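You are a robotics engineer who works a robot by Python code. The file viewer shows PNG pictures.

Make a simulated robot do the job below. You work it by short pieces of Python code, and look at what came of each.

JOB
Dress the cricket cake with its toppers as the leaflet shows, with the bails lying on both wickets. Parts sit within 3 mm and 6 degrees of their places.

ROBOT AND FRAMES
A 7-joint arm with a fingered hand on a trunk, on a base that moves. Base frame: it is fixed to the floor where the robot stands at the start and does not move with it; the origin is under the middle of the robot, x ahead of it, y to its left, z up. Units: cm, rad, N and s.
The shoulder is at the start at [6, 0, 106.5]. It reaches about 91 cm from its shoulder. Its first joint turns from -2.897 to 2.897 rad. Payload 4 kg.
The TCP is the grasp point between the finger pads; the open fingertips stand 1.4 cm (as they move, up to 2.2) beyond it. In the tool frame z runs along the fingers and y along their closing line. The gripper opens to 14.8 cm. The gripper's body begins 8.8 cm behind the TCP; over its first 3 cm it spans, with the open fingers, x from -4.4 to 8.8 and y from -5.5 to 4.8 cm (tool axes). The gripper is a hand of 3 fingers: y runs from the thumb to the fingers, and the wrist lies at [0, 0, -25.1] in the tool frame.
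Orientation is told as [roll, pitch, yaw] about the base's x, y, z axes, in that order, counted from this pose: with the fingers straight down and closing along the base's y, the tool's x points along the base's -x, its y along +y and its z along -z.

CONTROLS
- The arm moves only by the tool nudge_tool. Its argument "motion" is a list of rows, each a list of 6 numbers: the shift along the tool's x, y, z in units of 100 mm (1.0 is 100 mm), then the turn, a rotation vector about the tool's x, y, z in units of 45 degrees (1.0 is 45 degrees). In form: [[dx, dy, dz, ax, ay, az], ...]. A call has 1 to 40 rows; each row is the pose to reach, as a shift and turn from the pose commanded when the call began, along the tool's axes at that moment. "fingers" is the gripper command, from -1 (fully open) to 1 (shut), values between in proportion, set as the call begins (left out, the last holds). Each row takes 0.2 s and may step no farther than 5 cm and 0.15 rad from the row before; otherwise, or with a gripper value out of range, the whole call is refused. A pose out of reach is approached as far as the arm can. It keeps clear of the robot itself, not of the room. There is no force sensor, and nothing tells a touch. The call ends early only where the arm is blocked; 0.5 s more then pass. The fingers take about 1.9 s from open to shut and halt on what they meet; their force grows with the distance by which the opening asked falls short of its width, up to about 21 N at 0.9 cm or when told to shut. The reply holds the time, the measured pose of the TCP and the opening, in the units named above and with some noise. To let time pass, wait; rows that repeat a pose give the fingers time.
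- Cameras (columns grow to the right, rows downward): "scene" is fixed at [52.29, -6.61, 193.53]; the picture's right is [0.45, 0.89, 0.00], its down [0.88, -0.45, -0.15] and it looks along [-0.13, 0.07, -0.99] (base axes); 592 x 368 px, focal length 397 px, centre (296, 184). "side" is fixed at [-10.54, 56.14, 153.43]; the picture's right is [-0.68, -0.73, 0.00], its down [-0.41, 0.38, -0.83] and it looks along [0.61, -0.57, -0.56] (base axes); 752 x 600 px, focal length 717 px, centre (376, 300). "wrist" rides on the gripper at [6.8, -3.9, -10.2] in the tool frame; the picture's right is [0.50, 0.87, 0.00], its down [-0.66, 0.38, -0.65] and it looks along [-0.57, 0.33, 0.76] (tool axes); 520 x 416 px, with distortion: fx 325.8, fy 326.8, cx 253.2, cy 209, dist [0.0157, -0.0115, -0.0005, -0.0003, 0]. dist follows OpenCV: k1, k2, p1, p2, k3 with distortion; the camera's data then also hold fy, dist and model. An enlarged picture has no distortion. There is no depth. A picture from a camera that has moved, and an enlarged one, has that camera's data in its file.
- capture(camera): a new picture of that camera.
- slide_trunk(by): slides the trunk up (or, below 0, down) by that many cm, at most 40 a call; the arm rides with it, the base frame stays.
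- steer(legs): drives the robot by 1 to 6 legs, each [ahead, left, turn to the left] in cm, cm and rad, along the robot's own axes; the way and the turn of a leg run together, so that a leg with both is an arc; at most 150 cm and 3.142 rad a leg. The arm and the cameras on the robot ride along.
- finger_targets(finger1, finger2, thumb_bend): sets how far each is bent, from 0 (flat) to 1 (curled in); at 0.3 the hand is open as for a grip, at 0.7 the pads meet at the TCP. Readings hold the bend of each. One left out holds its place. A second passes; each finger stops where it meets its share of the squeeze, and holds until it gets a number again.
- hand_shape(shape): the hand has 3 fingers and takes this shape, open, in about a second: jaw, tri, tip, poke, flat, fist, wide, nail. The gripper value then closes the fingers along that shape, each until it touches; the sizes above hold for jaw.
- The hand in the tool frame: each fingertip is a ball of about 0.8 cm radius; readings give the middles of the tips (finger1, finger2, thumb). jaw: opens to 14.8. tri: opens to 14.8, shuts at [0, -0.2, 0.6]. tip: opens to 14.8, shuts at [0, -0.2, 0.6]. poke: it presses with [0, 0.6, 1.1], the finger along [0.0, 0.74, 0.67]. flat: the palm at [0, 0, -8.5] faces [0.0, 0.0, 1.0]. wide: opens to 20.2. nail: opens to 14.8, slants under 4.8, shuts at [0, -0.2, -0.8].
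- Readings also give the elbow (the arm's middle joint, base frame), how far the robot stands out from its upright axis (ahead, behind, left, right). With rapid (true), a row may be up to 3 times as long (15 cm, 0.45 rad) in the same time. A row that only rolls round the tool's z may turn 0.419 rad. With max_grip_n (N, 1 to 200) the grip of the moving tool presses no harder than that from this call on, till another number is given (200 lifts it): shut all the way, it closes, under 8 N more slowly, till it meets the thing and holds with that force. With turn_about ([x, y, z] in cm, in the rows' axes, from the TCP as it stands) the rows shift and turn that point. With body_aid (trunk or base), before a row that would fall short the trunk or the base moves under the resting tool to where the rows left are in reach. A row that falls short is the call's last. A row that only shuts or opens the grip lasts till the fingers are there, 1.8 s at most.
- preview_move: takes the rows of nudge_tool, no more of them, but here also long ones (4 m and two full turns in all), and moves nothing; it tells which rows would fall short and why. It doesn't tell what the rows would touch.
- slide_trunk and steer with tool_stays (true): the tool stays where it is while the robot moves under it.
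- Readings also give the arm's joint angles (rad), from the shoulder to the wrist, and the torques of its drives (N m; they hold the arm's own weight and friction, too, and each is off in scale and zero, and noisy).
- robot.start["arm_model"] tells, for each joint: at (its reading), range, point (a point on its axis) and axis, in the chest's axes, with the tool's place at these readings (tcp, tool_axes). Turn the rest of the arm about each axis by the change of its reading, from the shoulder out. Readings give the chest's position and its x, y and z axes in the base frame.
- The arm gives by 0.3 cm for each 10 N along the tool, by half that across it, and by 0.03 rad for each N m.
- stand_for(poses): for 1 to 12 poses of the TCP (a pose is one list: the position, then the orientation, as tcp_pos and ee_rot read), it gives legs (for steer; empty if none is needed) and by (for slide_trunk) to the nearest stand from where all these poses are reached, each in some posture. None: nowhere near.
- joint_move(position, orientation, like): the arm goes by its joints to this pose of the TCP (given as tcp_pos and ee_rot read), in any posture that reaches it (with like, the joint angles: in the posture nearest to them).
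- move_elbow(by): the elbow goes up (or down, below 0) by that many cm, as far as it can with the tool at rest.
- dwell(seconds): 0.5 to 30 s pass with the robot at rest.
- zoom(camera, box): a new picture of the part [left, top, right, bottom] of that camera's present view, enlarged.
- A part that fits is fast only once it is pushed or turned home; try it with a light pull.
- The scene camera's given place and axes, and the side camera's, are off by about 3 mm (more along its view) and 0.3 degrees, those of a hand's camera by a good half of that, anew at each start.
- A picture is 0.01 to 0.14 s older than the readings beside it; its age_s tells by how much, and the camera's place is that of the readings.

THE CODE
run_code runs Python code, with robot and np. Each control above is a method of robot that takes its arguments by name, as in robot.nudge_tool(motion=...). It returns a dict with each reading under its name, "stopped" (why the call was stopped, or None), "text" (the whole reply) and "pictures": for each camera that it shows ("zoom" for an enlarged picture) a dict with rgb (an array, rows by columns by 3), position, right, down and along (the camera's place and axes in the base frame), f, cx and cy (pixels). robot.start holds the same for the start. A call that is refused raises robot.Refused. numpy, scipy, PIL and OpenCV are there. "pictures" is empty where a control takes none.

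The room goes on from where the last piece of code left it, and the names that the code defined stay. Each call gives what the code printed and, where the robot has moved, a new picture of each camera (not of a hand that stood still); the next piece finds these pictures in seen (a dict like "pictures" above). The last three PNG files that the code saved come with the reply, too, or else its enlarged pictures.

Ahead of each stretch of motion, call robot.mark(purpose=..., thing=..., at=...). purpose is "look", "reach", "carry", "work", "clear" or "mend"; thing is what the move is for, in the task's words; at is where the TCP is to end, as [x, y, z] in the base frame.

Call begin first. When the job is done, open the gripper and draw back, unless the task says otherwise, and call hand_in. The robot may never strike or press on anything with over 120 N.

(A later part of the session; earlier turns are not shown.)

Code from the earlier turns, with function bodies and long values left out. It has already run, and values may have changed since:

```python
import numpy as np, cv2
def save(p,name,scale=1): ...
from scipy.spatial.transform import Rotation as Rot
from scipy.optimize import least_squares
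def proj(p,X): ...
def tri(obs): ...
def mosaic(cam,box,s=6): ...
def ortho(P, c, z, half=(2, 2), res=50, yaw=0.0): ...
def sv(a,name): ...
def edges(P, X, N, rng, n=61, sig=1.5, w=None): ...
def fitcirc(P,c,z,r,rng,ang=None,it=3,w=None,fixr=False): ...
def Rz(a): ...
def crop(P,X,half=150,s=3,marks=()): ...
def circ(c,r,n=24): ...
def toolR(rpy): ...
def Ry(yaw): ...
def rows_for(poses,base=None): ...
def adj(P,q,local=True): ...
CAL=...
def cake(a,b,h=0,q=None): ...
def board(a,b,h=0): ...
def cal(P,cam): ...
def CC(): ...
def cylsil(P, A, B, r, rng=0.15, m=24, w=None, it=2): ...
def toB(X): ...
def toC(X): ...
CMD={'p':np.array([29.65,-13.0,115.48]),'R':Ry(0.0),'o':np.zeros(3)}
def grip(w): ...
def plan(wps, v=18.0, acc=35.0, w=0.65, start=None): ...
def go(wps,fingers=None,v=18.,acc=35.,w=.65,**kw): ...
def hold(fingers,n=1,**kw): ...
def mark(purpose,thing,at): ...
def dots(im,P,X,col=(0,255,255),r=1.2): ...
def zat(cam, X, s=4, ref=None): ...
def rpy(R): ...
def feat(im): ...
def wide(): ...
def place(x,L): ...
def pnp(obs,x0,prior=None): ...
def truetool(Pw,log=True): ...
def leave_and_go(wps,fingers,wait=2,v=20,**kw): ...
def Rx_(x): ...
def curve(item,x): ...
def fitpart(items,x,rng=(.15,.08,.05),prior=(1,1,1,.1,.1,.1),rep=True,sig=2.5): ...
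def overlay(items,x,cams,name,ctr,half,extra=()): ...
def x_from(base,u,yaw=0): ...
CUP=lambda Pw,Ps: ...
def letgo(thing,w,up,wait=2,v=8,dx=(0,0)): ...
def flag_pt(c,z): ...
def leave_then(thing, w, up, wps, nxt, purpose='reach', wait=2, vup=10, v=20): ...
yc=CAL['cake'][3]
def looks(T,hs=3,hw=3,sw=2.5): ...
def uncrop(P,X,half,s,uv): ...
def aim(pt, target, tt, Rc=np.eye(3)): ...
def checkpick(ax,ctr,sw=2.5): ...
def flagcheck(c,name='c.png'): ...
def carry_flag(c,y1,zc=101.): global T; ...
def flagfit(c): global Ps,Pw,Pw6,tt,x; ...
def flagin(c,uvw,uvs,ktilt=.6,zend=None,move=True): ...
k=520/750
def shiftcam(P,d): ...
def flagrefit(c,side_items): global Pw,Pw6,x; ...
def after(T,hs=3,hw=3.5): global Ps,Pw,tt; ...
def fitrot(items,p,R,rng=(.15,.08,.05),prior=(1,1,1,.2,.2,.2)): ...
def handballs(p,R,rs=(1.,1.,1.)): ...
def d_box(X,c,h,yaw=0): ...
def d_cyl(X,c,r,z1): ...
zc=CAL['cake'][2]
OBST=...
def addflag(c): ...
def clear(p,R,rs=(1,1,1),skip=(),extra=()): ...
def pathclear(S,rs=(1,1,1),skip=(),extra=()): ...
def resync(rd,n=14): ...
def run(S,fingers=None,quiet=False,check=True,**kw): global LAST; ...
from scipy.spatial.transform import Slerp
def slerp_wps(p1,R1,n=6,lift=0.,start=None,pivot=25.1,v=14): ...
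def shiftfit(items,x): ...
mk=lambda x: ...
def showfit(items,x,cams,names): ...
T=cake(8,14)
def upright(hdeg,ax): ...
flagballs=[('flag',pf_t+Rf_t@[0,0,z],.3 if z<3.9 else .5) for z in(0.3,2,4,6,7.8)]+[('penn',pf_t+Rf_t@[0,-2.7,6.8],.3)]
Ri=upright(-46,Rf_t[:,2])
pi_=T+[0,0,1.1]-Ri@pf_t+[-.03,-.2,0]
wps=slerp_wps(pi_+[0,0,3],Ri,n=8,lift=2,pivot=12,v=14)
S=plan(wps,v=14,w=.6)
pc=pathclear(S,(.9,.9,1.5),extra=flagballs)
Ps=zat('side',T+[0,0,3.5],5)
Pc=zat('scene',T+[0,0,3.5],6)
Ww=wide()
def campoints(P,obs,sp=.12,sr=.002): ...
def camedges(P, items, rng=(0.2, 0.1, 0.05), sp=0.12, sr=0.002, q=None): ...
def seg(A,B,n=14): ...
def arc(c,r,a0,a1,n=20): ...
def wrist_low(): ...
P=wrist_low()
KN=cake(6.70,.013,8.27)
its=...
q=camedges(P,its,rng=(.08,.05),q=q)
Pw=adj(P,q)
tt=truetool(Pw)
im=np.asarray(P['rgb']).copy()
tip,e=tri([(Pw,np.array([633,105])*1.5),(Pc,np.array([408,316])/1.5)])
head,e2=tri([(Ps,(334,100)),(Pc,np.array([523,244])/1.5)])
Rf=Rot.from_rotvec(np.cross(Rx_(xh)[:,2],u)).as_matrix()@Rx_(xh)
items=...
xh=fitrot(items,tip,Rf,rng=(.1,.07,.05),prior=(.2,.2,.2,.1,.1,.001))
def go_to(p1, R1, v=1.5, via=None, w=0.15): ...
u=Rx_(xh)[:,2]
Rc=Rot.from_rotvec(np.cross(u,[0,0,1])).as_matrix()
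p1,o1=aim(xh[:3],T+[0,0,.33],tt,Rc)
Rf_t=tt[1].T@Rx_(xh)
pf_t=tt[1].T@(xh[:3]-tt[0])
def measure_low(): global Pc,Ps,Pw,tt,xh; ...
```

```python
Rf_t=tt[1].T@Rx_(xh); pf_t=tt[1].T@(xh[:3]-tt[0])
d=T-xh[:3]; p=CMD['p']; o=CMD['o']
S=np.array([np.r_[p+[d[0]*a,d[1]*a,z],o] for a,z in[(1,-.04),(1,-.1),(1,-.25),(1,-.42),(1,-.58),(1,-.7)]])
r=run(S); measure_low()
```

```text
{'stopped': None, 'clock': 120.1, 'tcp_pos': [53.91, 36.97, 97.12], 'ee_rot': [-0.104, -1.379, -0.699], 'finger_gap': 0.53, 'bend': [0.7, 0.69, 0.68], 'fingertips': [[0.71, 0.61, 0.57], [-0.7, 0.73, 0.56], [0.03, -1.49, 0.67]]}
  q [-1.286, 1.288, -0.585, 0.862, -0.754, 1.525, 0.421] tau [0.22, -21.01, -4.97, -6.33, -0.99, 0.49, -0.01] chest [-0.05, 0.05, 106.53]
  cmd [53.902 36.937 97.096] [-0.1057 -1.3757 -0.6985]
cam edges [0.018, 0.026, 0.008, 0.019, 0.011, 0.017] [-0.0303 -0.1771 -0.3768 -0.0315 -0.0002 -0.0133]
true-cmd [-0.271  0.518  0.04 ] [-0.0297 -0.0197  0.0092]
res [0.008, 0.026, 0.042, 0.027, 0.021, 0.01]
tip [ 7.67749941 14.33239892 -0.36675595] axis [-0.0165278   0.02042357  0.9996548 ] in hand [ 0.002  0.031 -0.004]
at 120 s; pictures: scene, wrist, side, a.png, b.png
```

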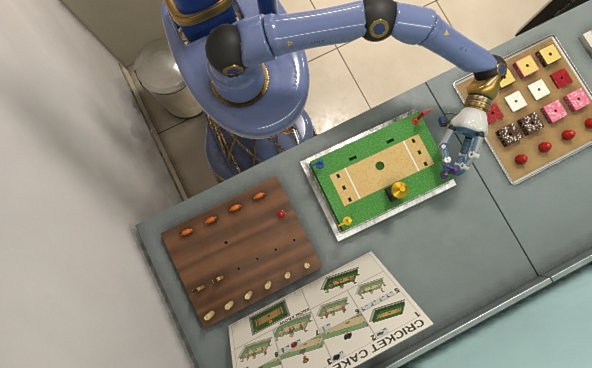

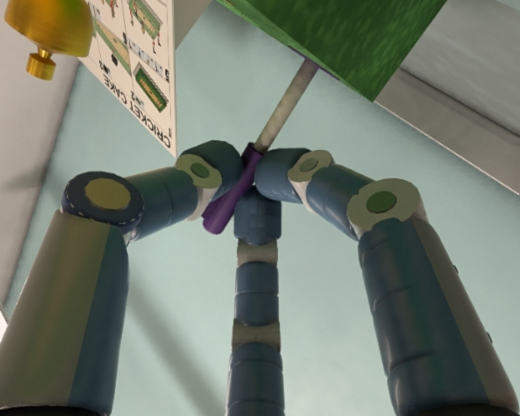

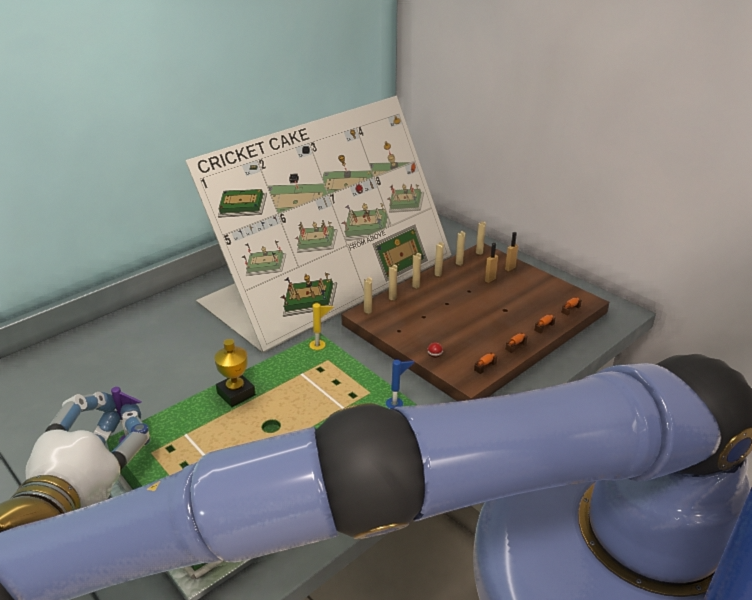

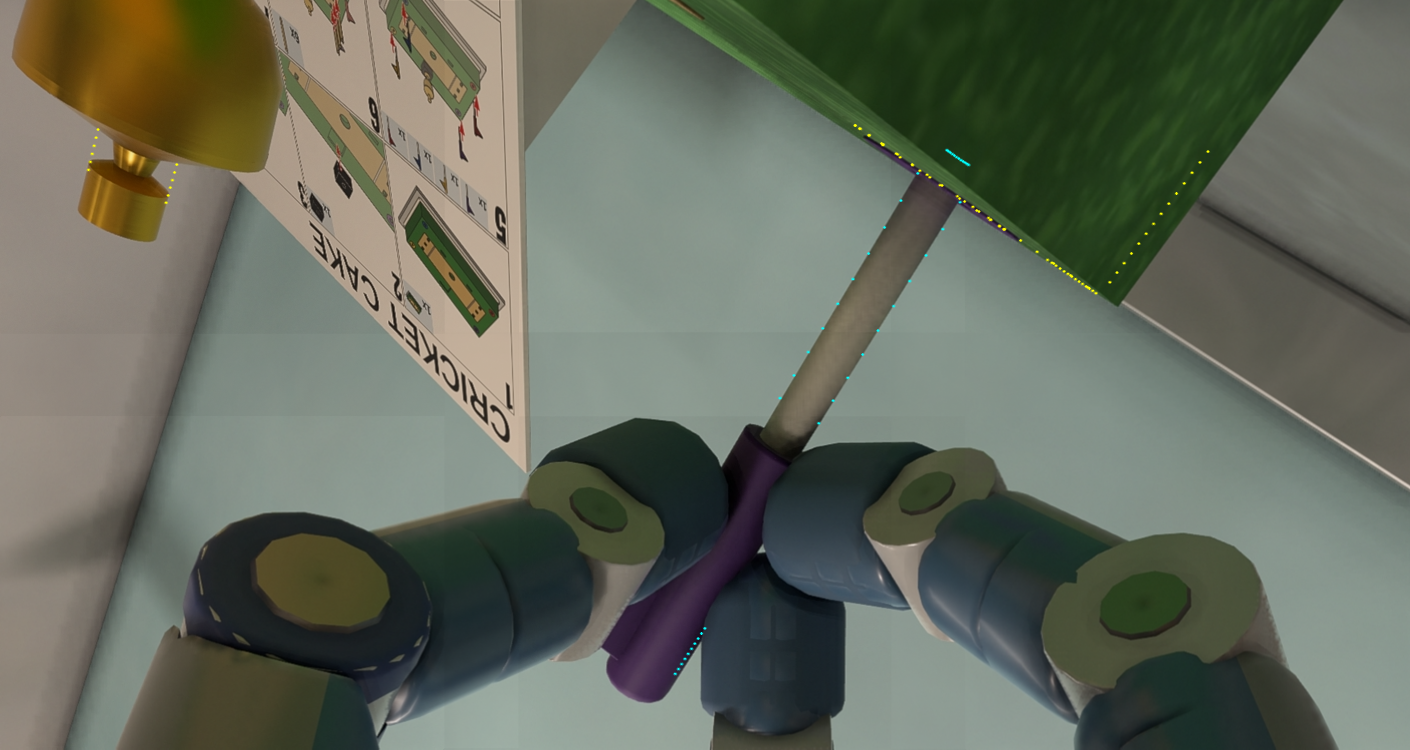

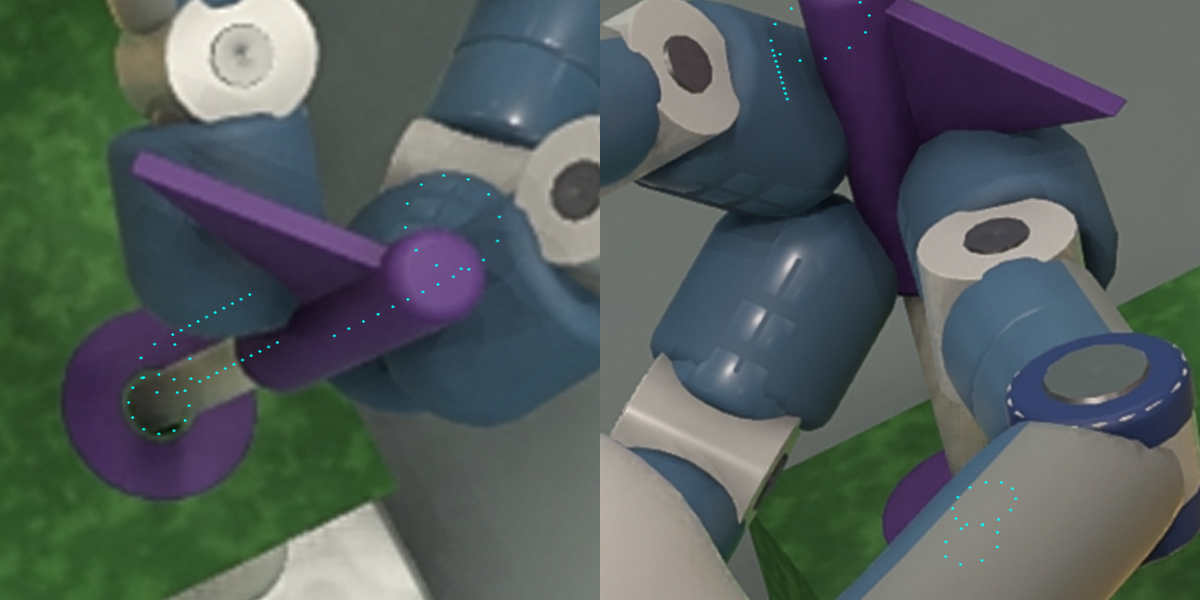

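```python
p=CMD['p']; r=go([dict(p=p+[0,0,-1.25],v=1.2)])
Pc=zat('scene',T+[0,0,3],6); save(Pc,'b.png',1.5); Ps=zat('side',T+[0,0,3.5],6); save(Ps,'a.png')
```

```text
{'stopped': None, 'clock': 121.6, 'tcp_pos': [54.06, 36.96, 95.75], 'ee_rot': [-0.103, -1.38, -0.702], 'finger_gap': 0.54, 'bend': [0.7, 0.69, 0.68], 'fingertips': [[0.71, 0.61, 0.57], [-0.7, 0.73, 0.56], [0.03, -1.49, 0.67]]}
  q [-1.283, 1.311, -0.581, 0.853, -0.75, 1.524, 0.436] tau [-0.07, -21.5, -5.03, -6.29, -0.95, 0.49, -0.01] chest [-0.05, 0.06, 106.53]
  cmd [53.902 36.937 95.846] [-0.1057 -1.3757 -0.6985]
at 122 s; pictures: scene, wrist, side, b.png, a.png
```

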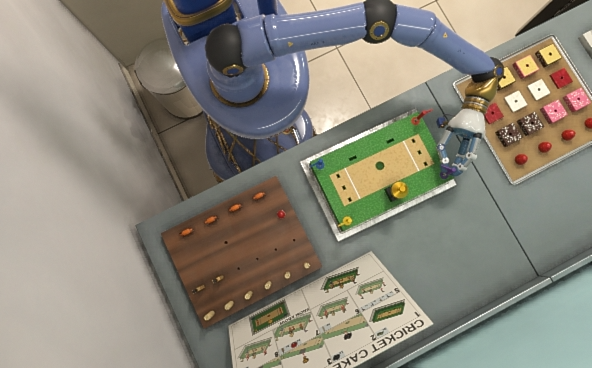

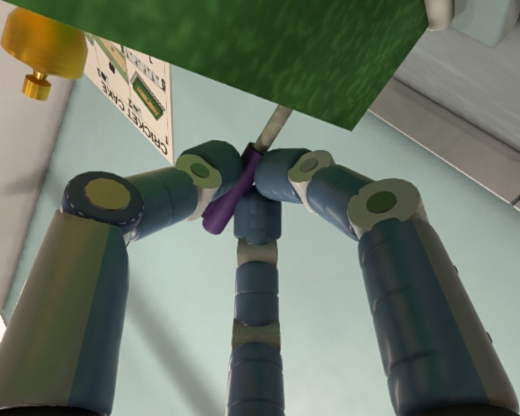

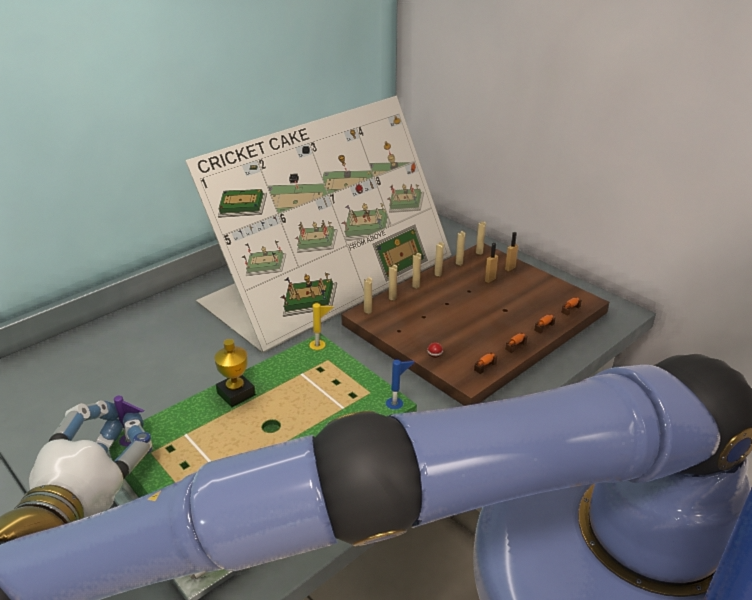

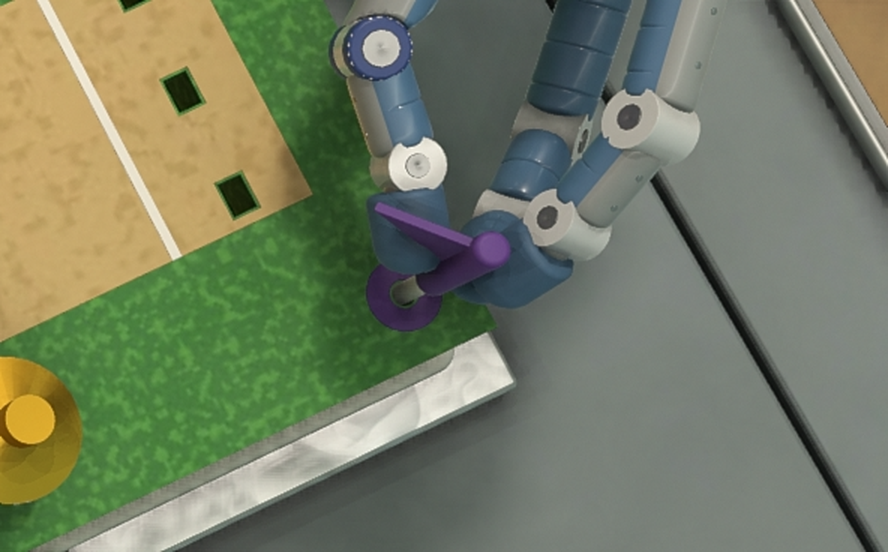

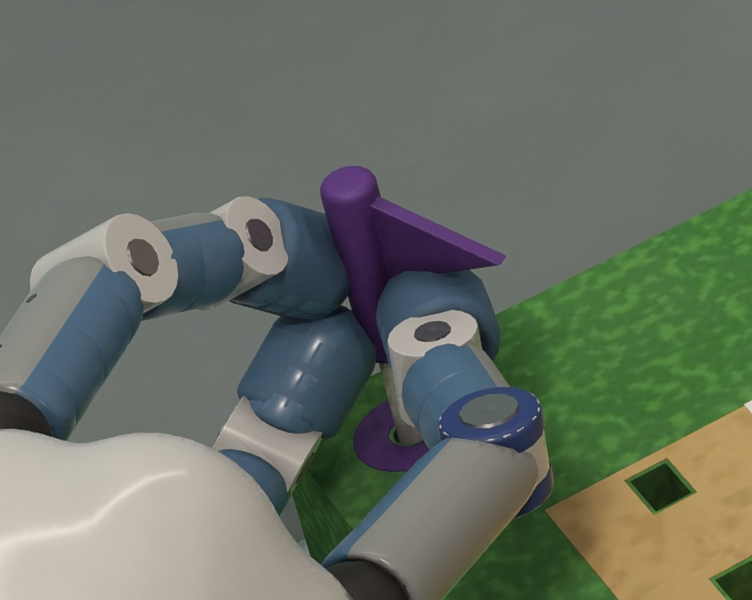

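```python
ptip=tri([(Ps,(503,261)),(Pc,np.array([379,207])/1.5)])[0]; head=tri([(Ps,(350,184)),(Pc,np.array([490,249])/1.5)])[0]; print(toC(ptip),toC(head))
az=np.arctan2(*(ptip-head)[[1,0]]); print('pennant azimuth',np.degrees(az))
psi=az+2*np.pi-np.radians(210); print('psi',np.degrees(psi))
OBST['purple']=lambda X:min(d_cyl(X,T,.52,zc+6.5),d_box(X,T+Rz(az)@[1.7,0,5.1],(1.3,.15,1.0),az))
p=CMD['p']; R=CMD['R']; hb=-R[:,2].copy(); hb[2]=0; hb/=np.linalg.norm(hb)
print(clear(p+[.1,.05,0],R,(2.1,2.1,2.1)))
g=T+Rz(az)@[.14,0,0]+[0,0,3.95]+[.05,-.1,0]; Rt=Ry(psi)
for piv,lift in[(12,3),(12,4),(8,3),(16,4)]:
    s1=dict(p=p+hb*2.6+[0,0,.3],R=R,o=CMD['o']); s2=dict(p=p+hb*3.2+[0,0,3.5],R=R,o=CMD['o'])
    wps=[dict(p=s1['p'],o=CMD['o'],r=1,v=4),dict(p=s2['p'],o=CMD['o'],r=1.5,v=8)]+slerp_wps(g+[0,0,6.5],Rt,n=6,lift=lift,pivot=piv,start=s2)
    wps[-1]['r']=1.2; wps.append(dict(p=g,o=wps[-1]['o'],v=7))
    S=plan(wps,v=14,w=.65); t=robot.preview_move(motion=rows_for([(q[:3],toolR(q[3:])) for q in S]))['text'].split('\nfingertips')[0]
    print(piv,lift,len(S),pathclear(S,(2.1,2.1,2.1)),t,S[:,2].max().round(1),[clear(q[:3],toolR(q[3:]),(2.1,)*3).get('purple',(9,))[0] for q in S])
```

```text
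[ 5.50822262 12.2958452   5.22640858] [ 7.84906605 13.94926306  6.547533  ]
pennant azimuth -146.4377210108437
psi 3.5622789891563045
{'table': (2.29, 'cam'), 'cake': (0.31, 'f10.5'), 'cakeboard': (1.96, 'cam'), 'purple': (-0.39, 'th0.25')}
12 3 23 {'table': (2.29, 'cam', 0.0), 'cake': (0.28, 'f10.75', 0.0), 'cakeboard': (1.93, 'cam', 0.0), 'purple': (-0.38, 'th0.25', 0.0), 'red': (1.53, 'cam', 8.0)} every row is in reach 102.5 [-0.16, 0.46, 1.2, 1.85, 2.08, 1.99, 1.65, 1.49, 1.64, 1.83, 1.84, 1.86, 1.89, 1.95, 2.05, 2.23, 2.49, 2.46, 1.28, 0.64, 0.63, 0.63, 0.63]
12 4 23 {'table': (2.29, 'cam', 0.0), 'cake': (0.28, 'f10.75', 0.0), 'cakeboard': (1.93, 'cam', 0.0), 'purple': (-0.38, 'th0.25', 0.0), 'red': (1.69, 'cam', 8.0)} every row is in reach 103.1 [-0.16, 0.46, 1.21, 1.85, 2.09, 2.1, 1.91, 2.0, 2.09, 2.22, 2.38, 2.51, 2.6, 2.65, 2.69, 2.72, 2.77, 2.49, 1.29, 0.64, 0.63, 0.63, 0.63]
8 3 23 {'table': (2.29, 'cam', 0.0), 'cake': (0.28, 'f10.75', 0.0), 'cakeboard': (1.93, 'cam', 0.0), 'purple': (-0.38, 'th0.25', 0.0), 'red': (1.41, 'cam', 8.0)} every row is in reach 102.9 [-0.16, 0.46, 1.21, 1.85, 2.1, 2.15, 2.05, 2.02, 2.07, 2.09, 2.17, 2.28, 2.38, 2.48, 2.58, 2.67, 2.76, 2.49, 1.28, 0.64, 0.63, 0.63, 0.63]
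16 4 23 {'table': (2.29, 'cam', 0.0), 'cake': (0.28, 'f10.75', 0.0), 'cakeboard': (1.93, 'cam', 0.0), 'purple': (-0.38, 'th0.25', 0.0), 'red': (1.84, 'cam', 8.0)} every row is in reach 102.6 [-0.16, 0.46, 1.2, 1.85, 2.07, 1.95, 1.52, 1.54, 1.92, 2.08, 2.19, 2.24, 2.24, 2.21, 2.22, 2.31, 2.5, 2.45, 1.28, 0.64, 0.63, 0.63, 0.63]
at 122 s; pictures: scene, wrist, side
```

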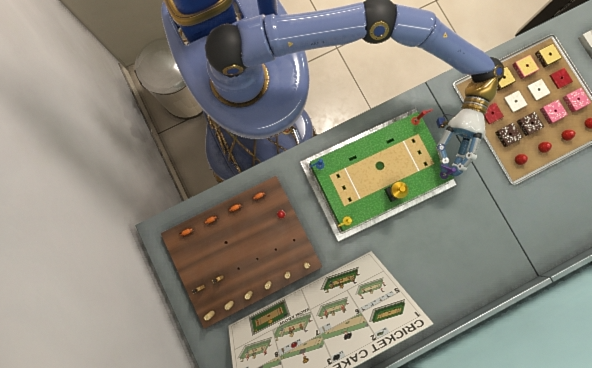

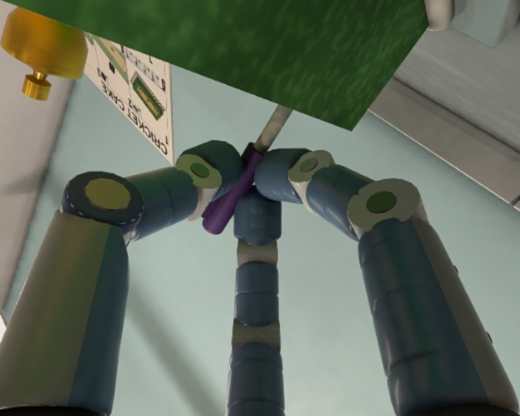

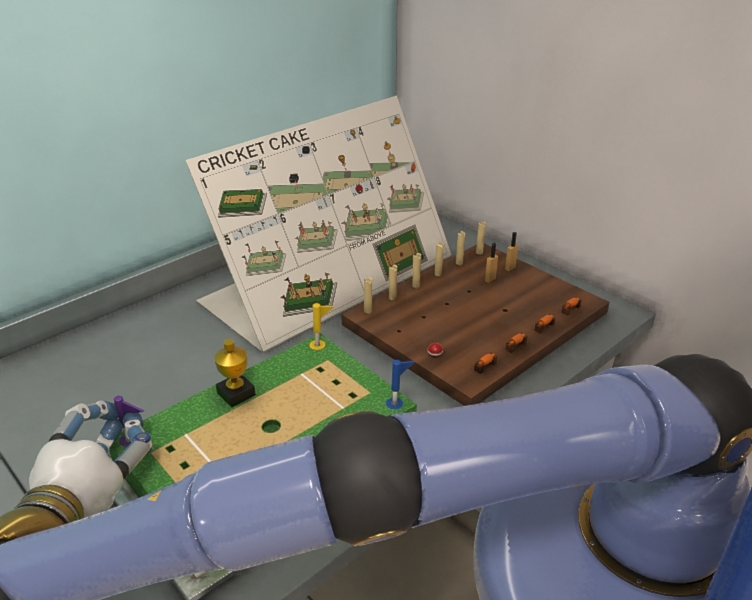

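```python
mark('mend','purple flag',g)
r=hold(grip(2.6),1)
p=CMD['p']; s1=dict(p=p+hb*2.6+[0,0,.2],R=R,o=CMD['o']); s2=dict(p=p+hb*3.2+[0,0,3.5],R=R,o=CMD['o'])
wps=[dict(p=s1['p'],o=CMD['o'],r=1,v=4),dict(p=s2['p'],o=CMD['o'],r=1.5,v=8)]+slerp_wps(g+[0,0,6.5],Rt,n=6,lift=4,pivot=12,start=s2)
wps[-1]['r']=1.0; wps.append(dict(p=g+[0,0,5],o=wps[-1]['o'],v=6))
r=go(wps,v=14)
Pw,Ps,tt=looks(T,3.5,4,2); Pc=zat('scene',T+[0,0,3],6); sv(np.hstack([cv2.resize(np.asarray(Pw['rgb']),(750,600),interpolation=cv2.INTER_CUBIC),np.asarray(Ps['rgb'])]),'a.png')
```

```text
{'stopped': None, 'clock': 123.0, 'tcp_pos': [54.06, 36.96, 95.76], 'ee_rot': [-0.106, -1.378, -0.698], 'finger_gap': 2.57, 'bend': [0.63, 0.63, 0.63], 'fingertips': [[1.83, 0.97, 0.6], [-1.78, 1.07, 0.59], [0.03, -2.09, 0.57]]}
  q [-1.283, 1.311, -0.579, 0.855, -0.75, 1.524, 0.436] tau [-0.22, -21.43, -5.37, -5.95, -1.02, 0.42, 0.0] chest [-0.06, 0.06, 106.53]
  cmd [53.902 36.937 95.846] [-0.1057 -1.3757 -0.6985]
{'stopped': None, 'clock': 127.2, 'tcp_pos': [54.2, 35.91, 101.06], 'ee_rot': [0.002, 0.0, 0.063], 'finger_gap': 2.58, 'bend': [0.63, 0.63, 0.63], 'fingertips': [[1.83, 0.97, 0.6], [-1.78, 1.07, 0.59], [0.03, -2.09, 0.57]]}
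  q [-0.604, 0.843, 0.084, 0.841, -0.061, 1.457, -0.969] tau [-0.19, -20.65, -0.09, -8.01, 0.01, -0.07, 0.04] chest [-0.06, 0.06, 106.53]
  cmd [ 54.343  35.846 101.136] [0.     0.     0.0622]
locate n 68 med err 0.002 q [ 0.1457 -0.1858 -0.1154 -0.0005  0.0008  0.    ]
true-cmd [-0.195  0.144  0.012] [0.0033 0.0004 0.0018]
at 127 s; pictures: scene, wrist, side, a.png
```

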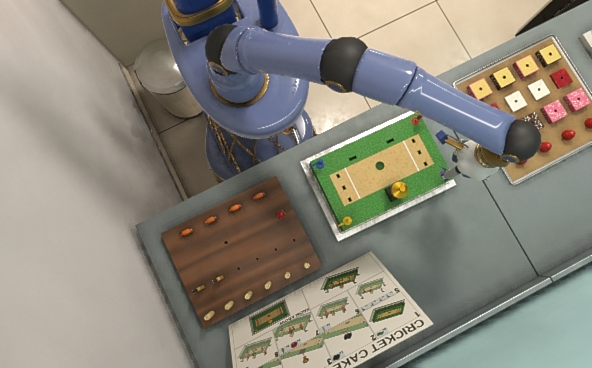

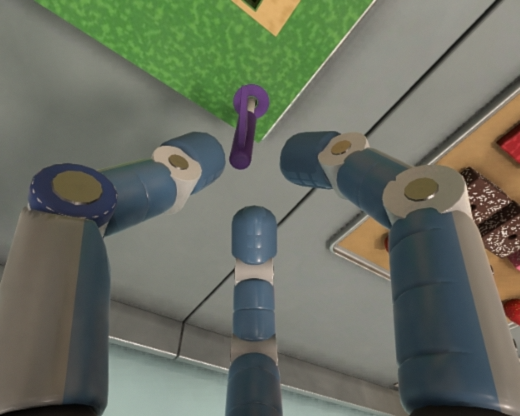

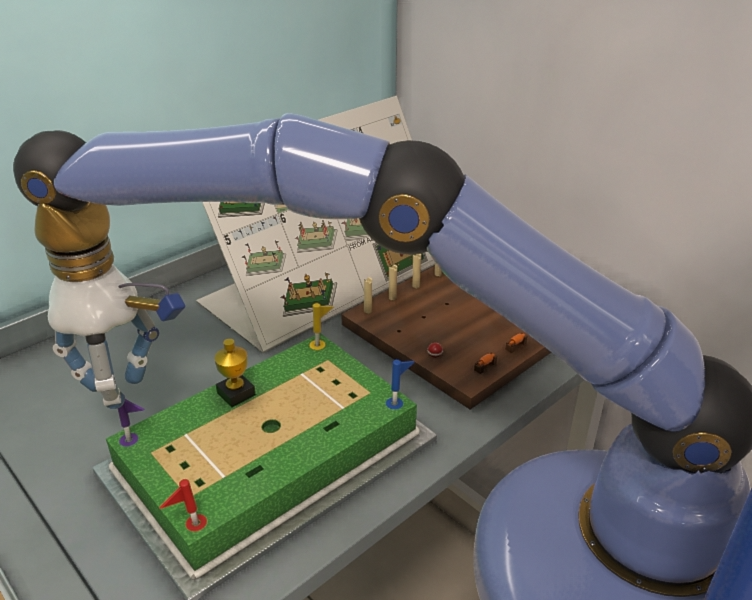

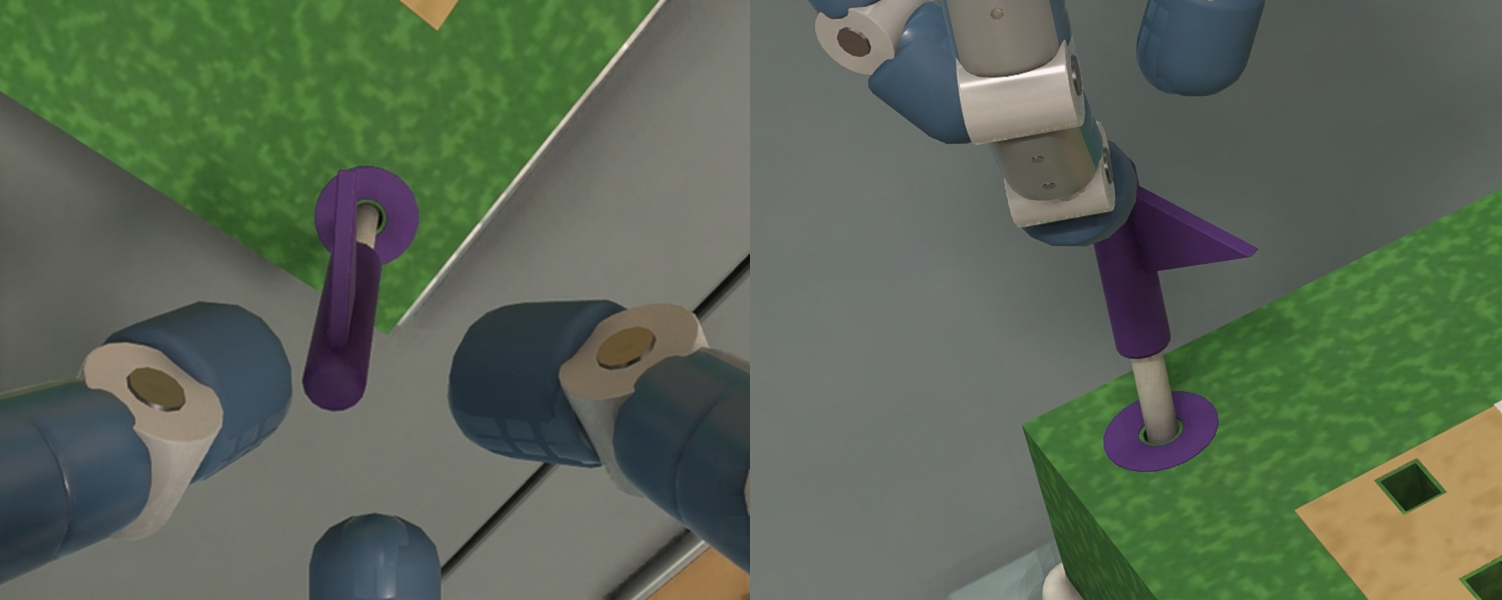

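```python
x=np.r_[T+[0,0,-1.68],0,0,0]
items=[(Pw,'cyl',4.2,7.6,.51),(Ps,'cyl',2.0,3.6,.3),(Ps,'cyl',4.1,5.6,.51),(Pw,'cyl',2.2,3.0,.3)]
hd=tri([(Pw,(334*k,385*k)),(Ps,(1115-750,195))])[0]; u=hd-T; u/=np.linalg.norm(u); x=x_from(T-1.68*u,u)
x=fitpart(items,x,rng=(.15,.1,.05),prior=(1,1,.001,.1,.1,.001))
ptip,e=tri([(Pw,(346*k,171*k)),(Ps,(1254-750,254))]); loc=Rx_(x).T@(ptip-x[:3]); az=np.arctan2(loc[1],loc[0]); print('axis',Rx_(x)[:,2],'at grasp',toC(place(x,(0,0,5.1))),'pennant',loc,np.degrees(az),e)
psi=az+2*np.pi-np.radians(210); off=tt[0]-CMD['p']
g=T+[0,0,3.95]+.5*(place(x,(0,0,5.1))-T)*[1,1,0]-np.array([-.12,.11,0]); print(g,np.degrees(psi))
mark('mend','purple flag',g)
r=go([dict(p=g+[0,0,3.3],o=[0,0,psi],r=1,v=5),dict(p=g,v=6)])
r=hold(grip(.65),1,max_grip_n=8)
Pw,Ps,tt=looks(T,3.5,4,2); sv(np.hstack([cv2.resize(np.asarray(Pw['rgb']),(750,600),interpolation=cv2.INTER_CUBIC),np.asarray(Ps['rgb'])]),'a.png')
```

```text
res [0.002, 0.002, 0.003, 0.014]
axis [ 0.05079533 -0.05401746  0.99724718] at grasp [ 8.20357996 13.78056414  3.41473058] pennant [-2.52940269 -1.5158754   6.71207187] -149.0656701985673 [0.011208772044956569, 0.011208772044973907]
[54.62818349 35.80056056 96.13606683] 0.9343298014326941
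{'stopped': None, 'clock': 128.7, 'tcp_pos': [54.66, 35.78, 96.2], 'ee_rot': [0.002, 0.0, 0.014], 'finger_gap': 2.58, 'bend': [0.63, 0.63, 0.63], 'fingertips': [[1.83, 0.97, 0.6], [-1.78, 1.07, 0.59], [0.03, -2.09, 0.57]]}
  q [-0.599, 0.871, 0.077, 0.942, -0.059, 1.33, -0.922] tau [0.2, -20.86, 0.19, -8.07, 0.06, -0.06, 0.02] chest [-0.04, 0.06, 106.53]
  cmd [54.628 35.801 96.136] [0.     0.     0.0163]
{'stopped': None, 'clock': 129.7, 'tcp_pos': [54.66, 35.77, 96.24], 'ee_rot': [0.002, 0.0, 0.014], 'finger_gap': 0.86, 'bend': [0.68, 0.69, 0.68], 'fingertips': [[1.04, 0.61, 0.49], [-0.92, 0.63, 0.46], [0.0, -0.98, 0.53]]}
  q [-0.599, 0.871, 0.077, 0.942, -0.059, 1.328, -0.923] tau [0.11, -20.27, 0.14, -8.27, 0.06, -0.03, 0.01] chest [-0.05, 0.05, 106.53]
  cmd [54.628 35.801 96.136] [0.     0.     0.0163]
locate n 82 med err 0.0016 q [ 0.1042 -0.1037 -0.0939 -0.0004  0.0019  0.0008]
true-cmd [-0.119  0.144  0.025] [ 0.0015  0.0012 -0.0012]
at 130 s; pictures: scene, wrist, side, a.png
```

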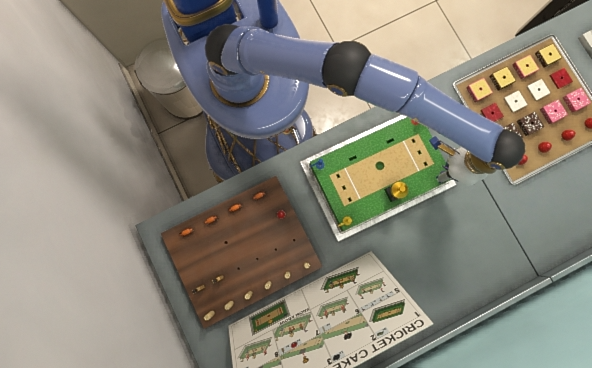

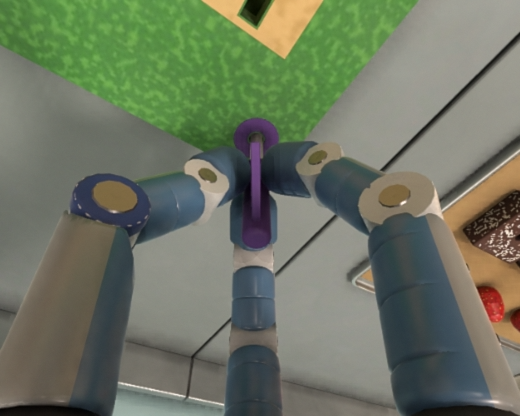

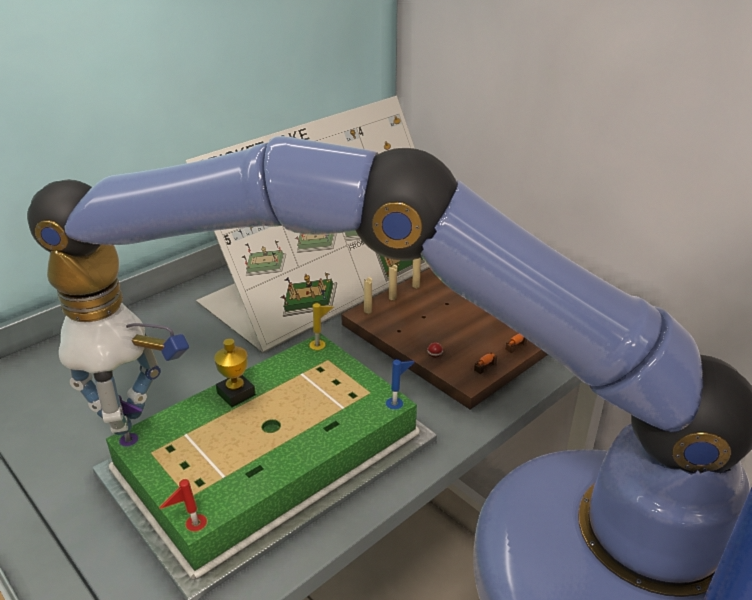

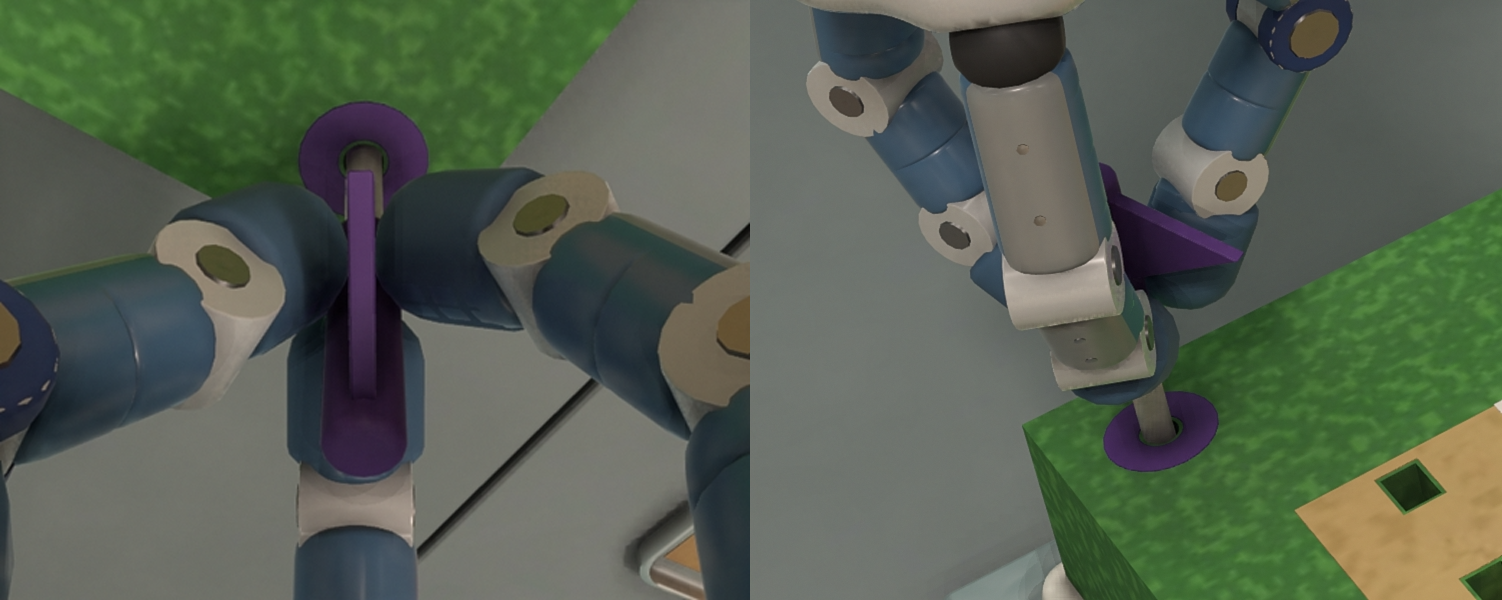

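```python
ptip,e=tri([(Pw,(361*k,172*k)),(Ps,(1240-750,258))]); x=x_from(T-[0,0,1.68],np.array([0,0,1.]))
items=[(Pw,'cyl',7.0,7.8,.51),(Ps,'cyl',2.0,2.6,.3),(Ps,'cyl',7.7,7.95,.5,(1,))]
x=fitpart(items,x,rng=(.15,.1,.05),prior=(.05,.05,.001,.03,.03,.001)); loc=Rx_(x).T@(ptip-x[:3]); az=np.arctan2(loc[1],loc[0]); print(Rx_(x)[:,2],loc,np.degrees(az))
dy=(np.pi/2+yc)-2*np.pi-az; print(np.degrees(dy))
g2=np.r_[T[:2]+[.08,-.13],CMD['p'][2]]; mark('mend','purple flag',g2)
n=18; t=np.linspace(0,1,n+1)[1:]; s=np.where(t<.2,t*t/.32,np.where(t>.8,1-(1-t)**2/.32,(t-.1)/.8))
S=np.array([np.r_[CMD['p']+(g2-CMD['p'])*min(1,3*a),0,0,CMD['o'][2]+dy*a] for a in s]); r=run(S)
Pw,Ps,tt=looks(T,3.5,4,2); sv(np.hstack([cv2.resize(np.asarray(Pw['rgb']),(750,600),interpolation=cv2.INTER_CUBIC),np.asarray(Ps['rgb'])]),'a.png')
```

```text
res [0.006, 0.001, 0.001]
[0.01849508 0.00058071 0.99982878] [-2.49128895 -1.55075847  6.88450955] -148.09887822284054
-123.57371281588048
{'stopped': None, 'clock': 133.5, 'tcp_pos': [54.49, 35.89, 96.11], 'ee_rot': [-0.004, -0.006, -2.136], 'finger_gap': 0.87, 'bend': [0.68, 0.69, 0.68], 'fingertips': [[1.04, 0.61, 0.49], [-0.92, 0.63, 0.46], [0.0, -0.98, 0.53]]}
  q [-0.789, 0.897, -0.342, 0.929, 0.274, 1.358, 1.075] tau [-0.44, -21.31, -2.74, -7.87, 0.11, -0.22, -0.02] chest [-0.05, 0.05, 106.54]
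  cmd [54.49  35.893 96.136] [ 0.      0.     -2.1405]
locate n 211 med err 0.0081 q [-0.0388 -0.0523 -0.0243  0.0009  0.0023 -0.0027]
true-cmd [0.035 0.232 0.036] [-0.0008  0.0058  0.0076]
at 134 s; pictures: scene, wrist, side, a.png
```

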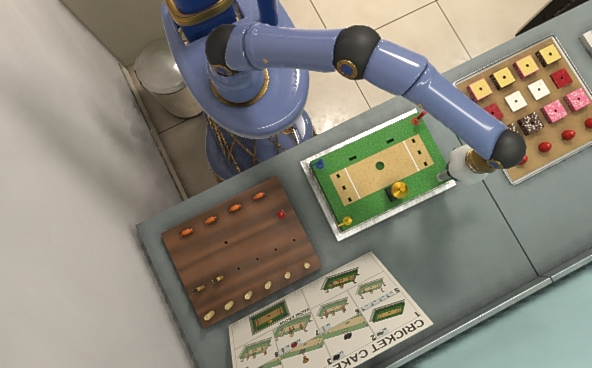

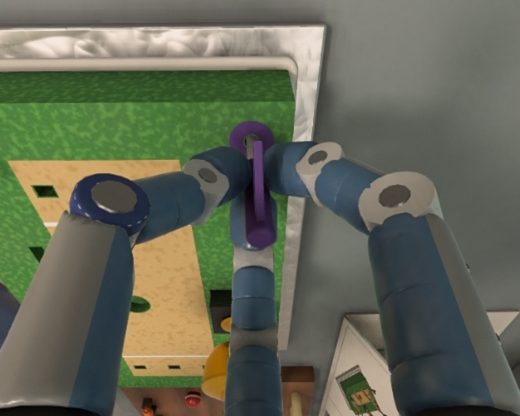

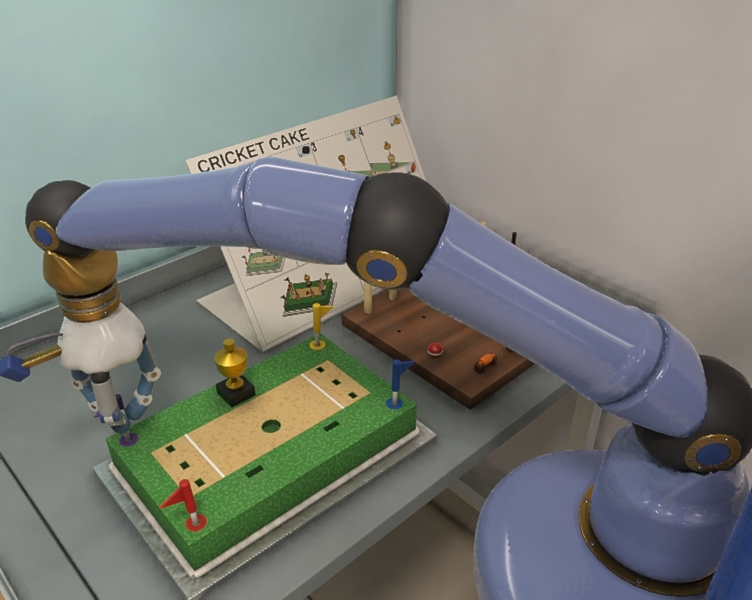

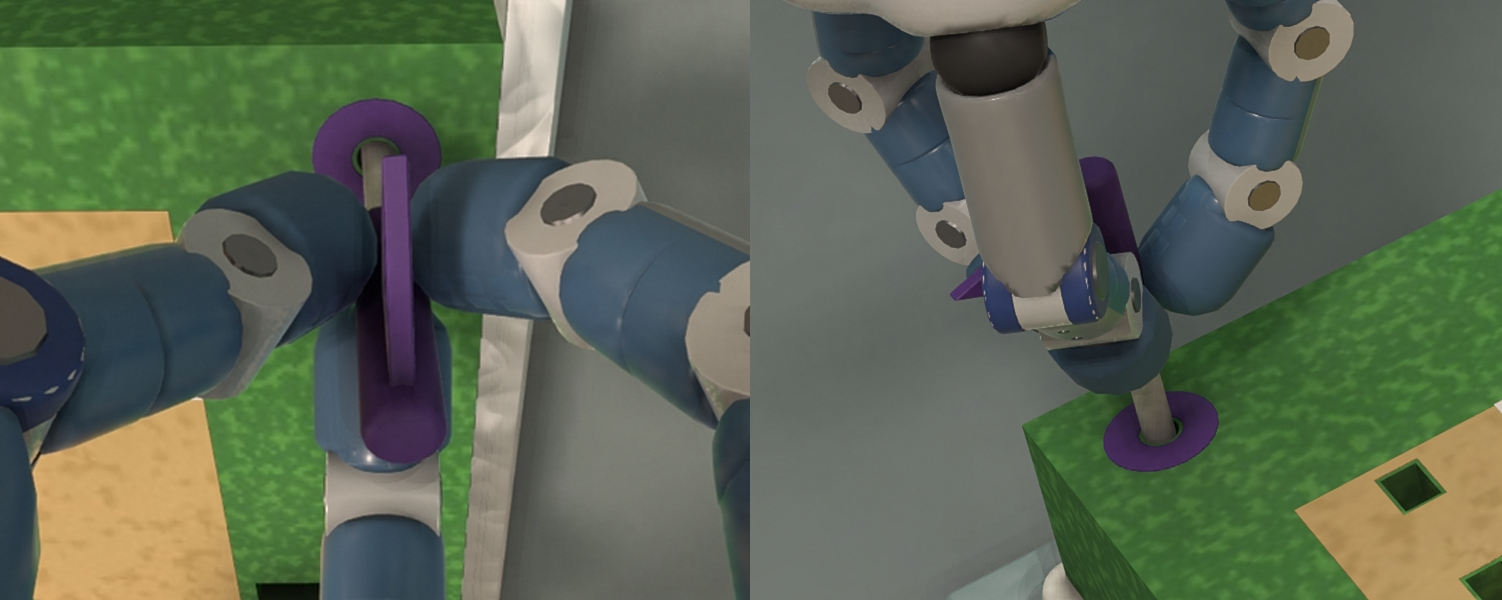

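```python
ptip,e=tri([(Pw,(395*k,156*k)),(Ps,(953-750,297))]); x=x_from(T-[0,0,1.68],np.array([0.03,0,1.]))
items=[(Pw,'cyl',7.0,7.8,.51),(Ps,'cyl',2.0,2.6,.3),(Ps,'cyl',6.4,7.9,.5,(1,))]
x=fitpart(items,x,rng=(.15,.1,.05),prior=(.05,.05,.001,.03,.03,.001)); loc=Rx_(x).T@(ptip-x[:3]); az=np.arctan2(loc[1],loc[0]); print(Rx_(x)[:,2],loc,'azimuth',np.degrees(az),'want',90+np.degrees(yc),e)
C3=CC(); SB=[13.5,8.1,2.7,-2.7,-8.1,-13.5]; ims=[]; 
for b in SB:
    x0=np.r_[board(11,b,0),0,0,0]; az=np.degrees(np.arctan2(*(C3[0]['position']-x0[:3])[[1,0]]))
    c,rr,e=fitcirc(C3[0],x0[:3],x0[2]+6.0,.62,.12,ang=az+np.linspace(100,260,30)); A,B,r_,n,e2=cylsil(C3[1],board(11,b,.8),board(11,b,5),.62,rng=.1)
    print(b,toB(c).round(3),round(rr,3),'side',toB(A).round(3),toB(B).round(3))
    ims.append(ortho(C3[0],x0[:2],x0[2]+6.0,(1,1),100)[0])
sv(np.hstack(ims),'a.png')
x0=np.r_[board(11,8.1,0),0,0,0]
sv(crop(C3[1],place(x0,(0,0,3)),170,2.5,[place(x0,circ((0,0,z),.62,12)) for z in(0,6.0)]),'b.png')
```

```text
res [0.003, 0.001, 0.002]
[ 0.04284785 -0.00879733  0.99904288] [0.05217833 2.97374211 6.87385402] azimuth 88.99477107860608 want 88.32740896127896 [0.01252373221189429, 0.012523732211877634]
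13.5 [10.974 13.513  6.   ] 0.636 side [10.998 13.498  0.8  ] [10.997 13.497  5.   ]
8.1 [10.995  8.093  6.   ] 0.615 side [10.994  8.094  0.8  ] [10.999  8.099  5.   ]
2.7 [11.003  2.677  6.   ] 0.606 side [10.991  2.692  0.8  ] [10.993  2.694  5.   ]
-2.7 [11.003 -2.735  6.   ] 0.602 side [10.986 -2.712  0.8  ] [10.991 -2.708  5.   ]
-8.1 [10.999 -8.16   6.   ] 0.592 side [10.984 -8.113  0.8  ] [10.985 -8.112  5.   ]
-13.5 [ 11.001 -13.59    6.   ] 0.576 side [ 10.98  -13.515   0.8  ] [ 10.981 -13.514   5.   ]
at 134 s; pictures: a.png, b.png
```

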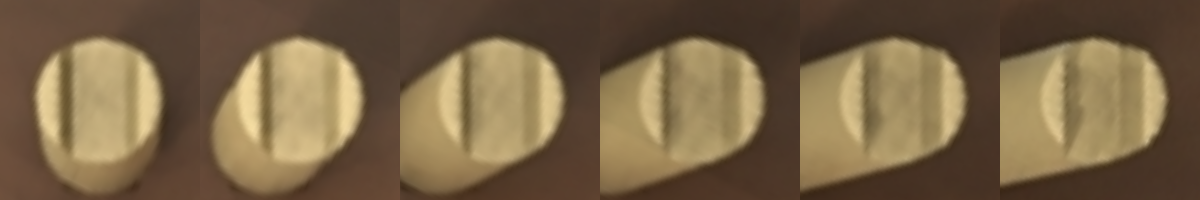

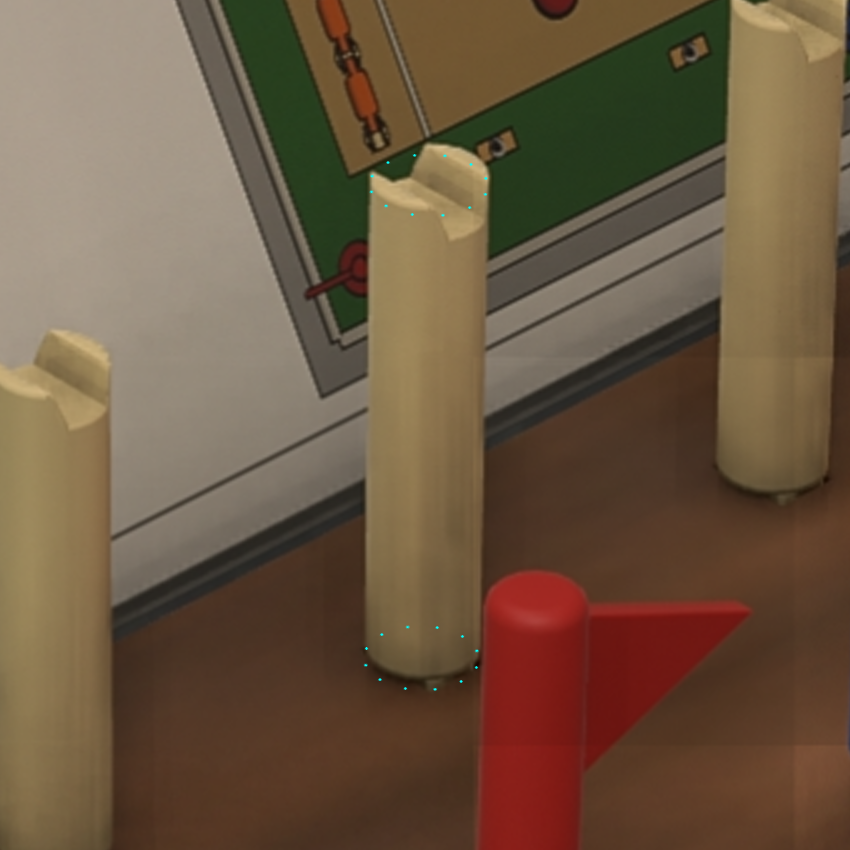

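```python
addflag('purple'); del OBST['rim']
PSI=np.radians(30); GZ=4.7
def stump_g(j): return board(11,SB[j],GZ+.55)
p=CMD['p']; g=stump_g(0)+[0.03,-.05,0]
r=leave_then('purple flag',2.6,5,[dict(p=p+[0,0,4.6],r=.5,v=8),dict(p=[p[0]-.3,p[1]-.3,103.8],r=2.3,v=14),dict(p=[54,12,103.8],yaw=-.5,r=8),dict(p=[g[0],g[1],100.5],o=[0,0,PSI],r=3),dict(p=g,v=8)],'stump')
Pw,Ps=checkpick([board(11,SB[0],z) for z in np.linspace(0,6,13)],g)
flagcheck('purple');
```

```text
{'stopped': None, 'clock': 141.0, 'tcp_pos': [58.89, -6.18, 93.42], 'ee_rot': [-0.003, 0.0, 0.522], 'finger_gap': 2.72, 'bend': [0.63, 0.63, 0.63], 'fingertips': [[1.79, 0.98, 0.64], [-1.81, 1.01, 0.65], [0.05, -2.01, 0.52]]}
  q [0.11, 0.646, -0.01, 1.433, 0.005, 1.061, -2.215] tau [-0.06, -18.12, -0.33, -7.46, -0.01, -0.14, 0.04] chest [-0.04, 0.03, 106.51]
  cmd [58.835 -6.303 93.583] [0.     0.     0.5236]
at 141 s; pictures: scene, wrist, side, a.png, c.png
```

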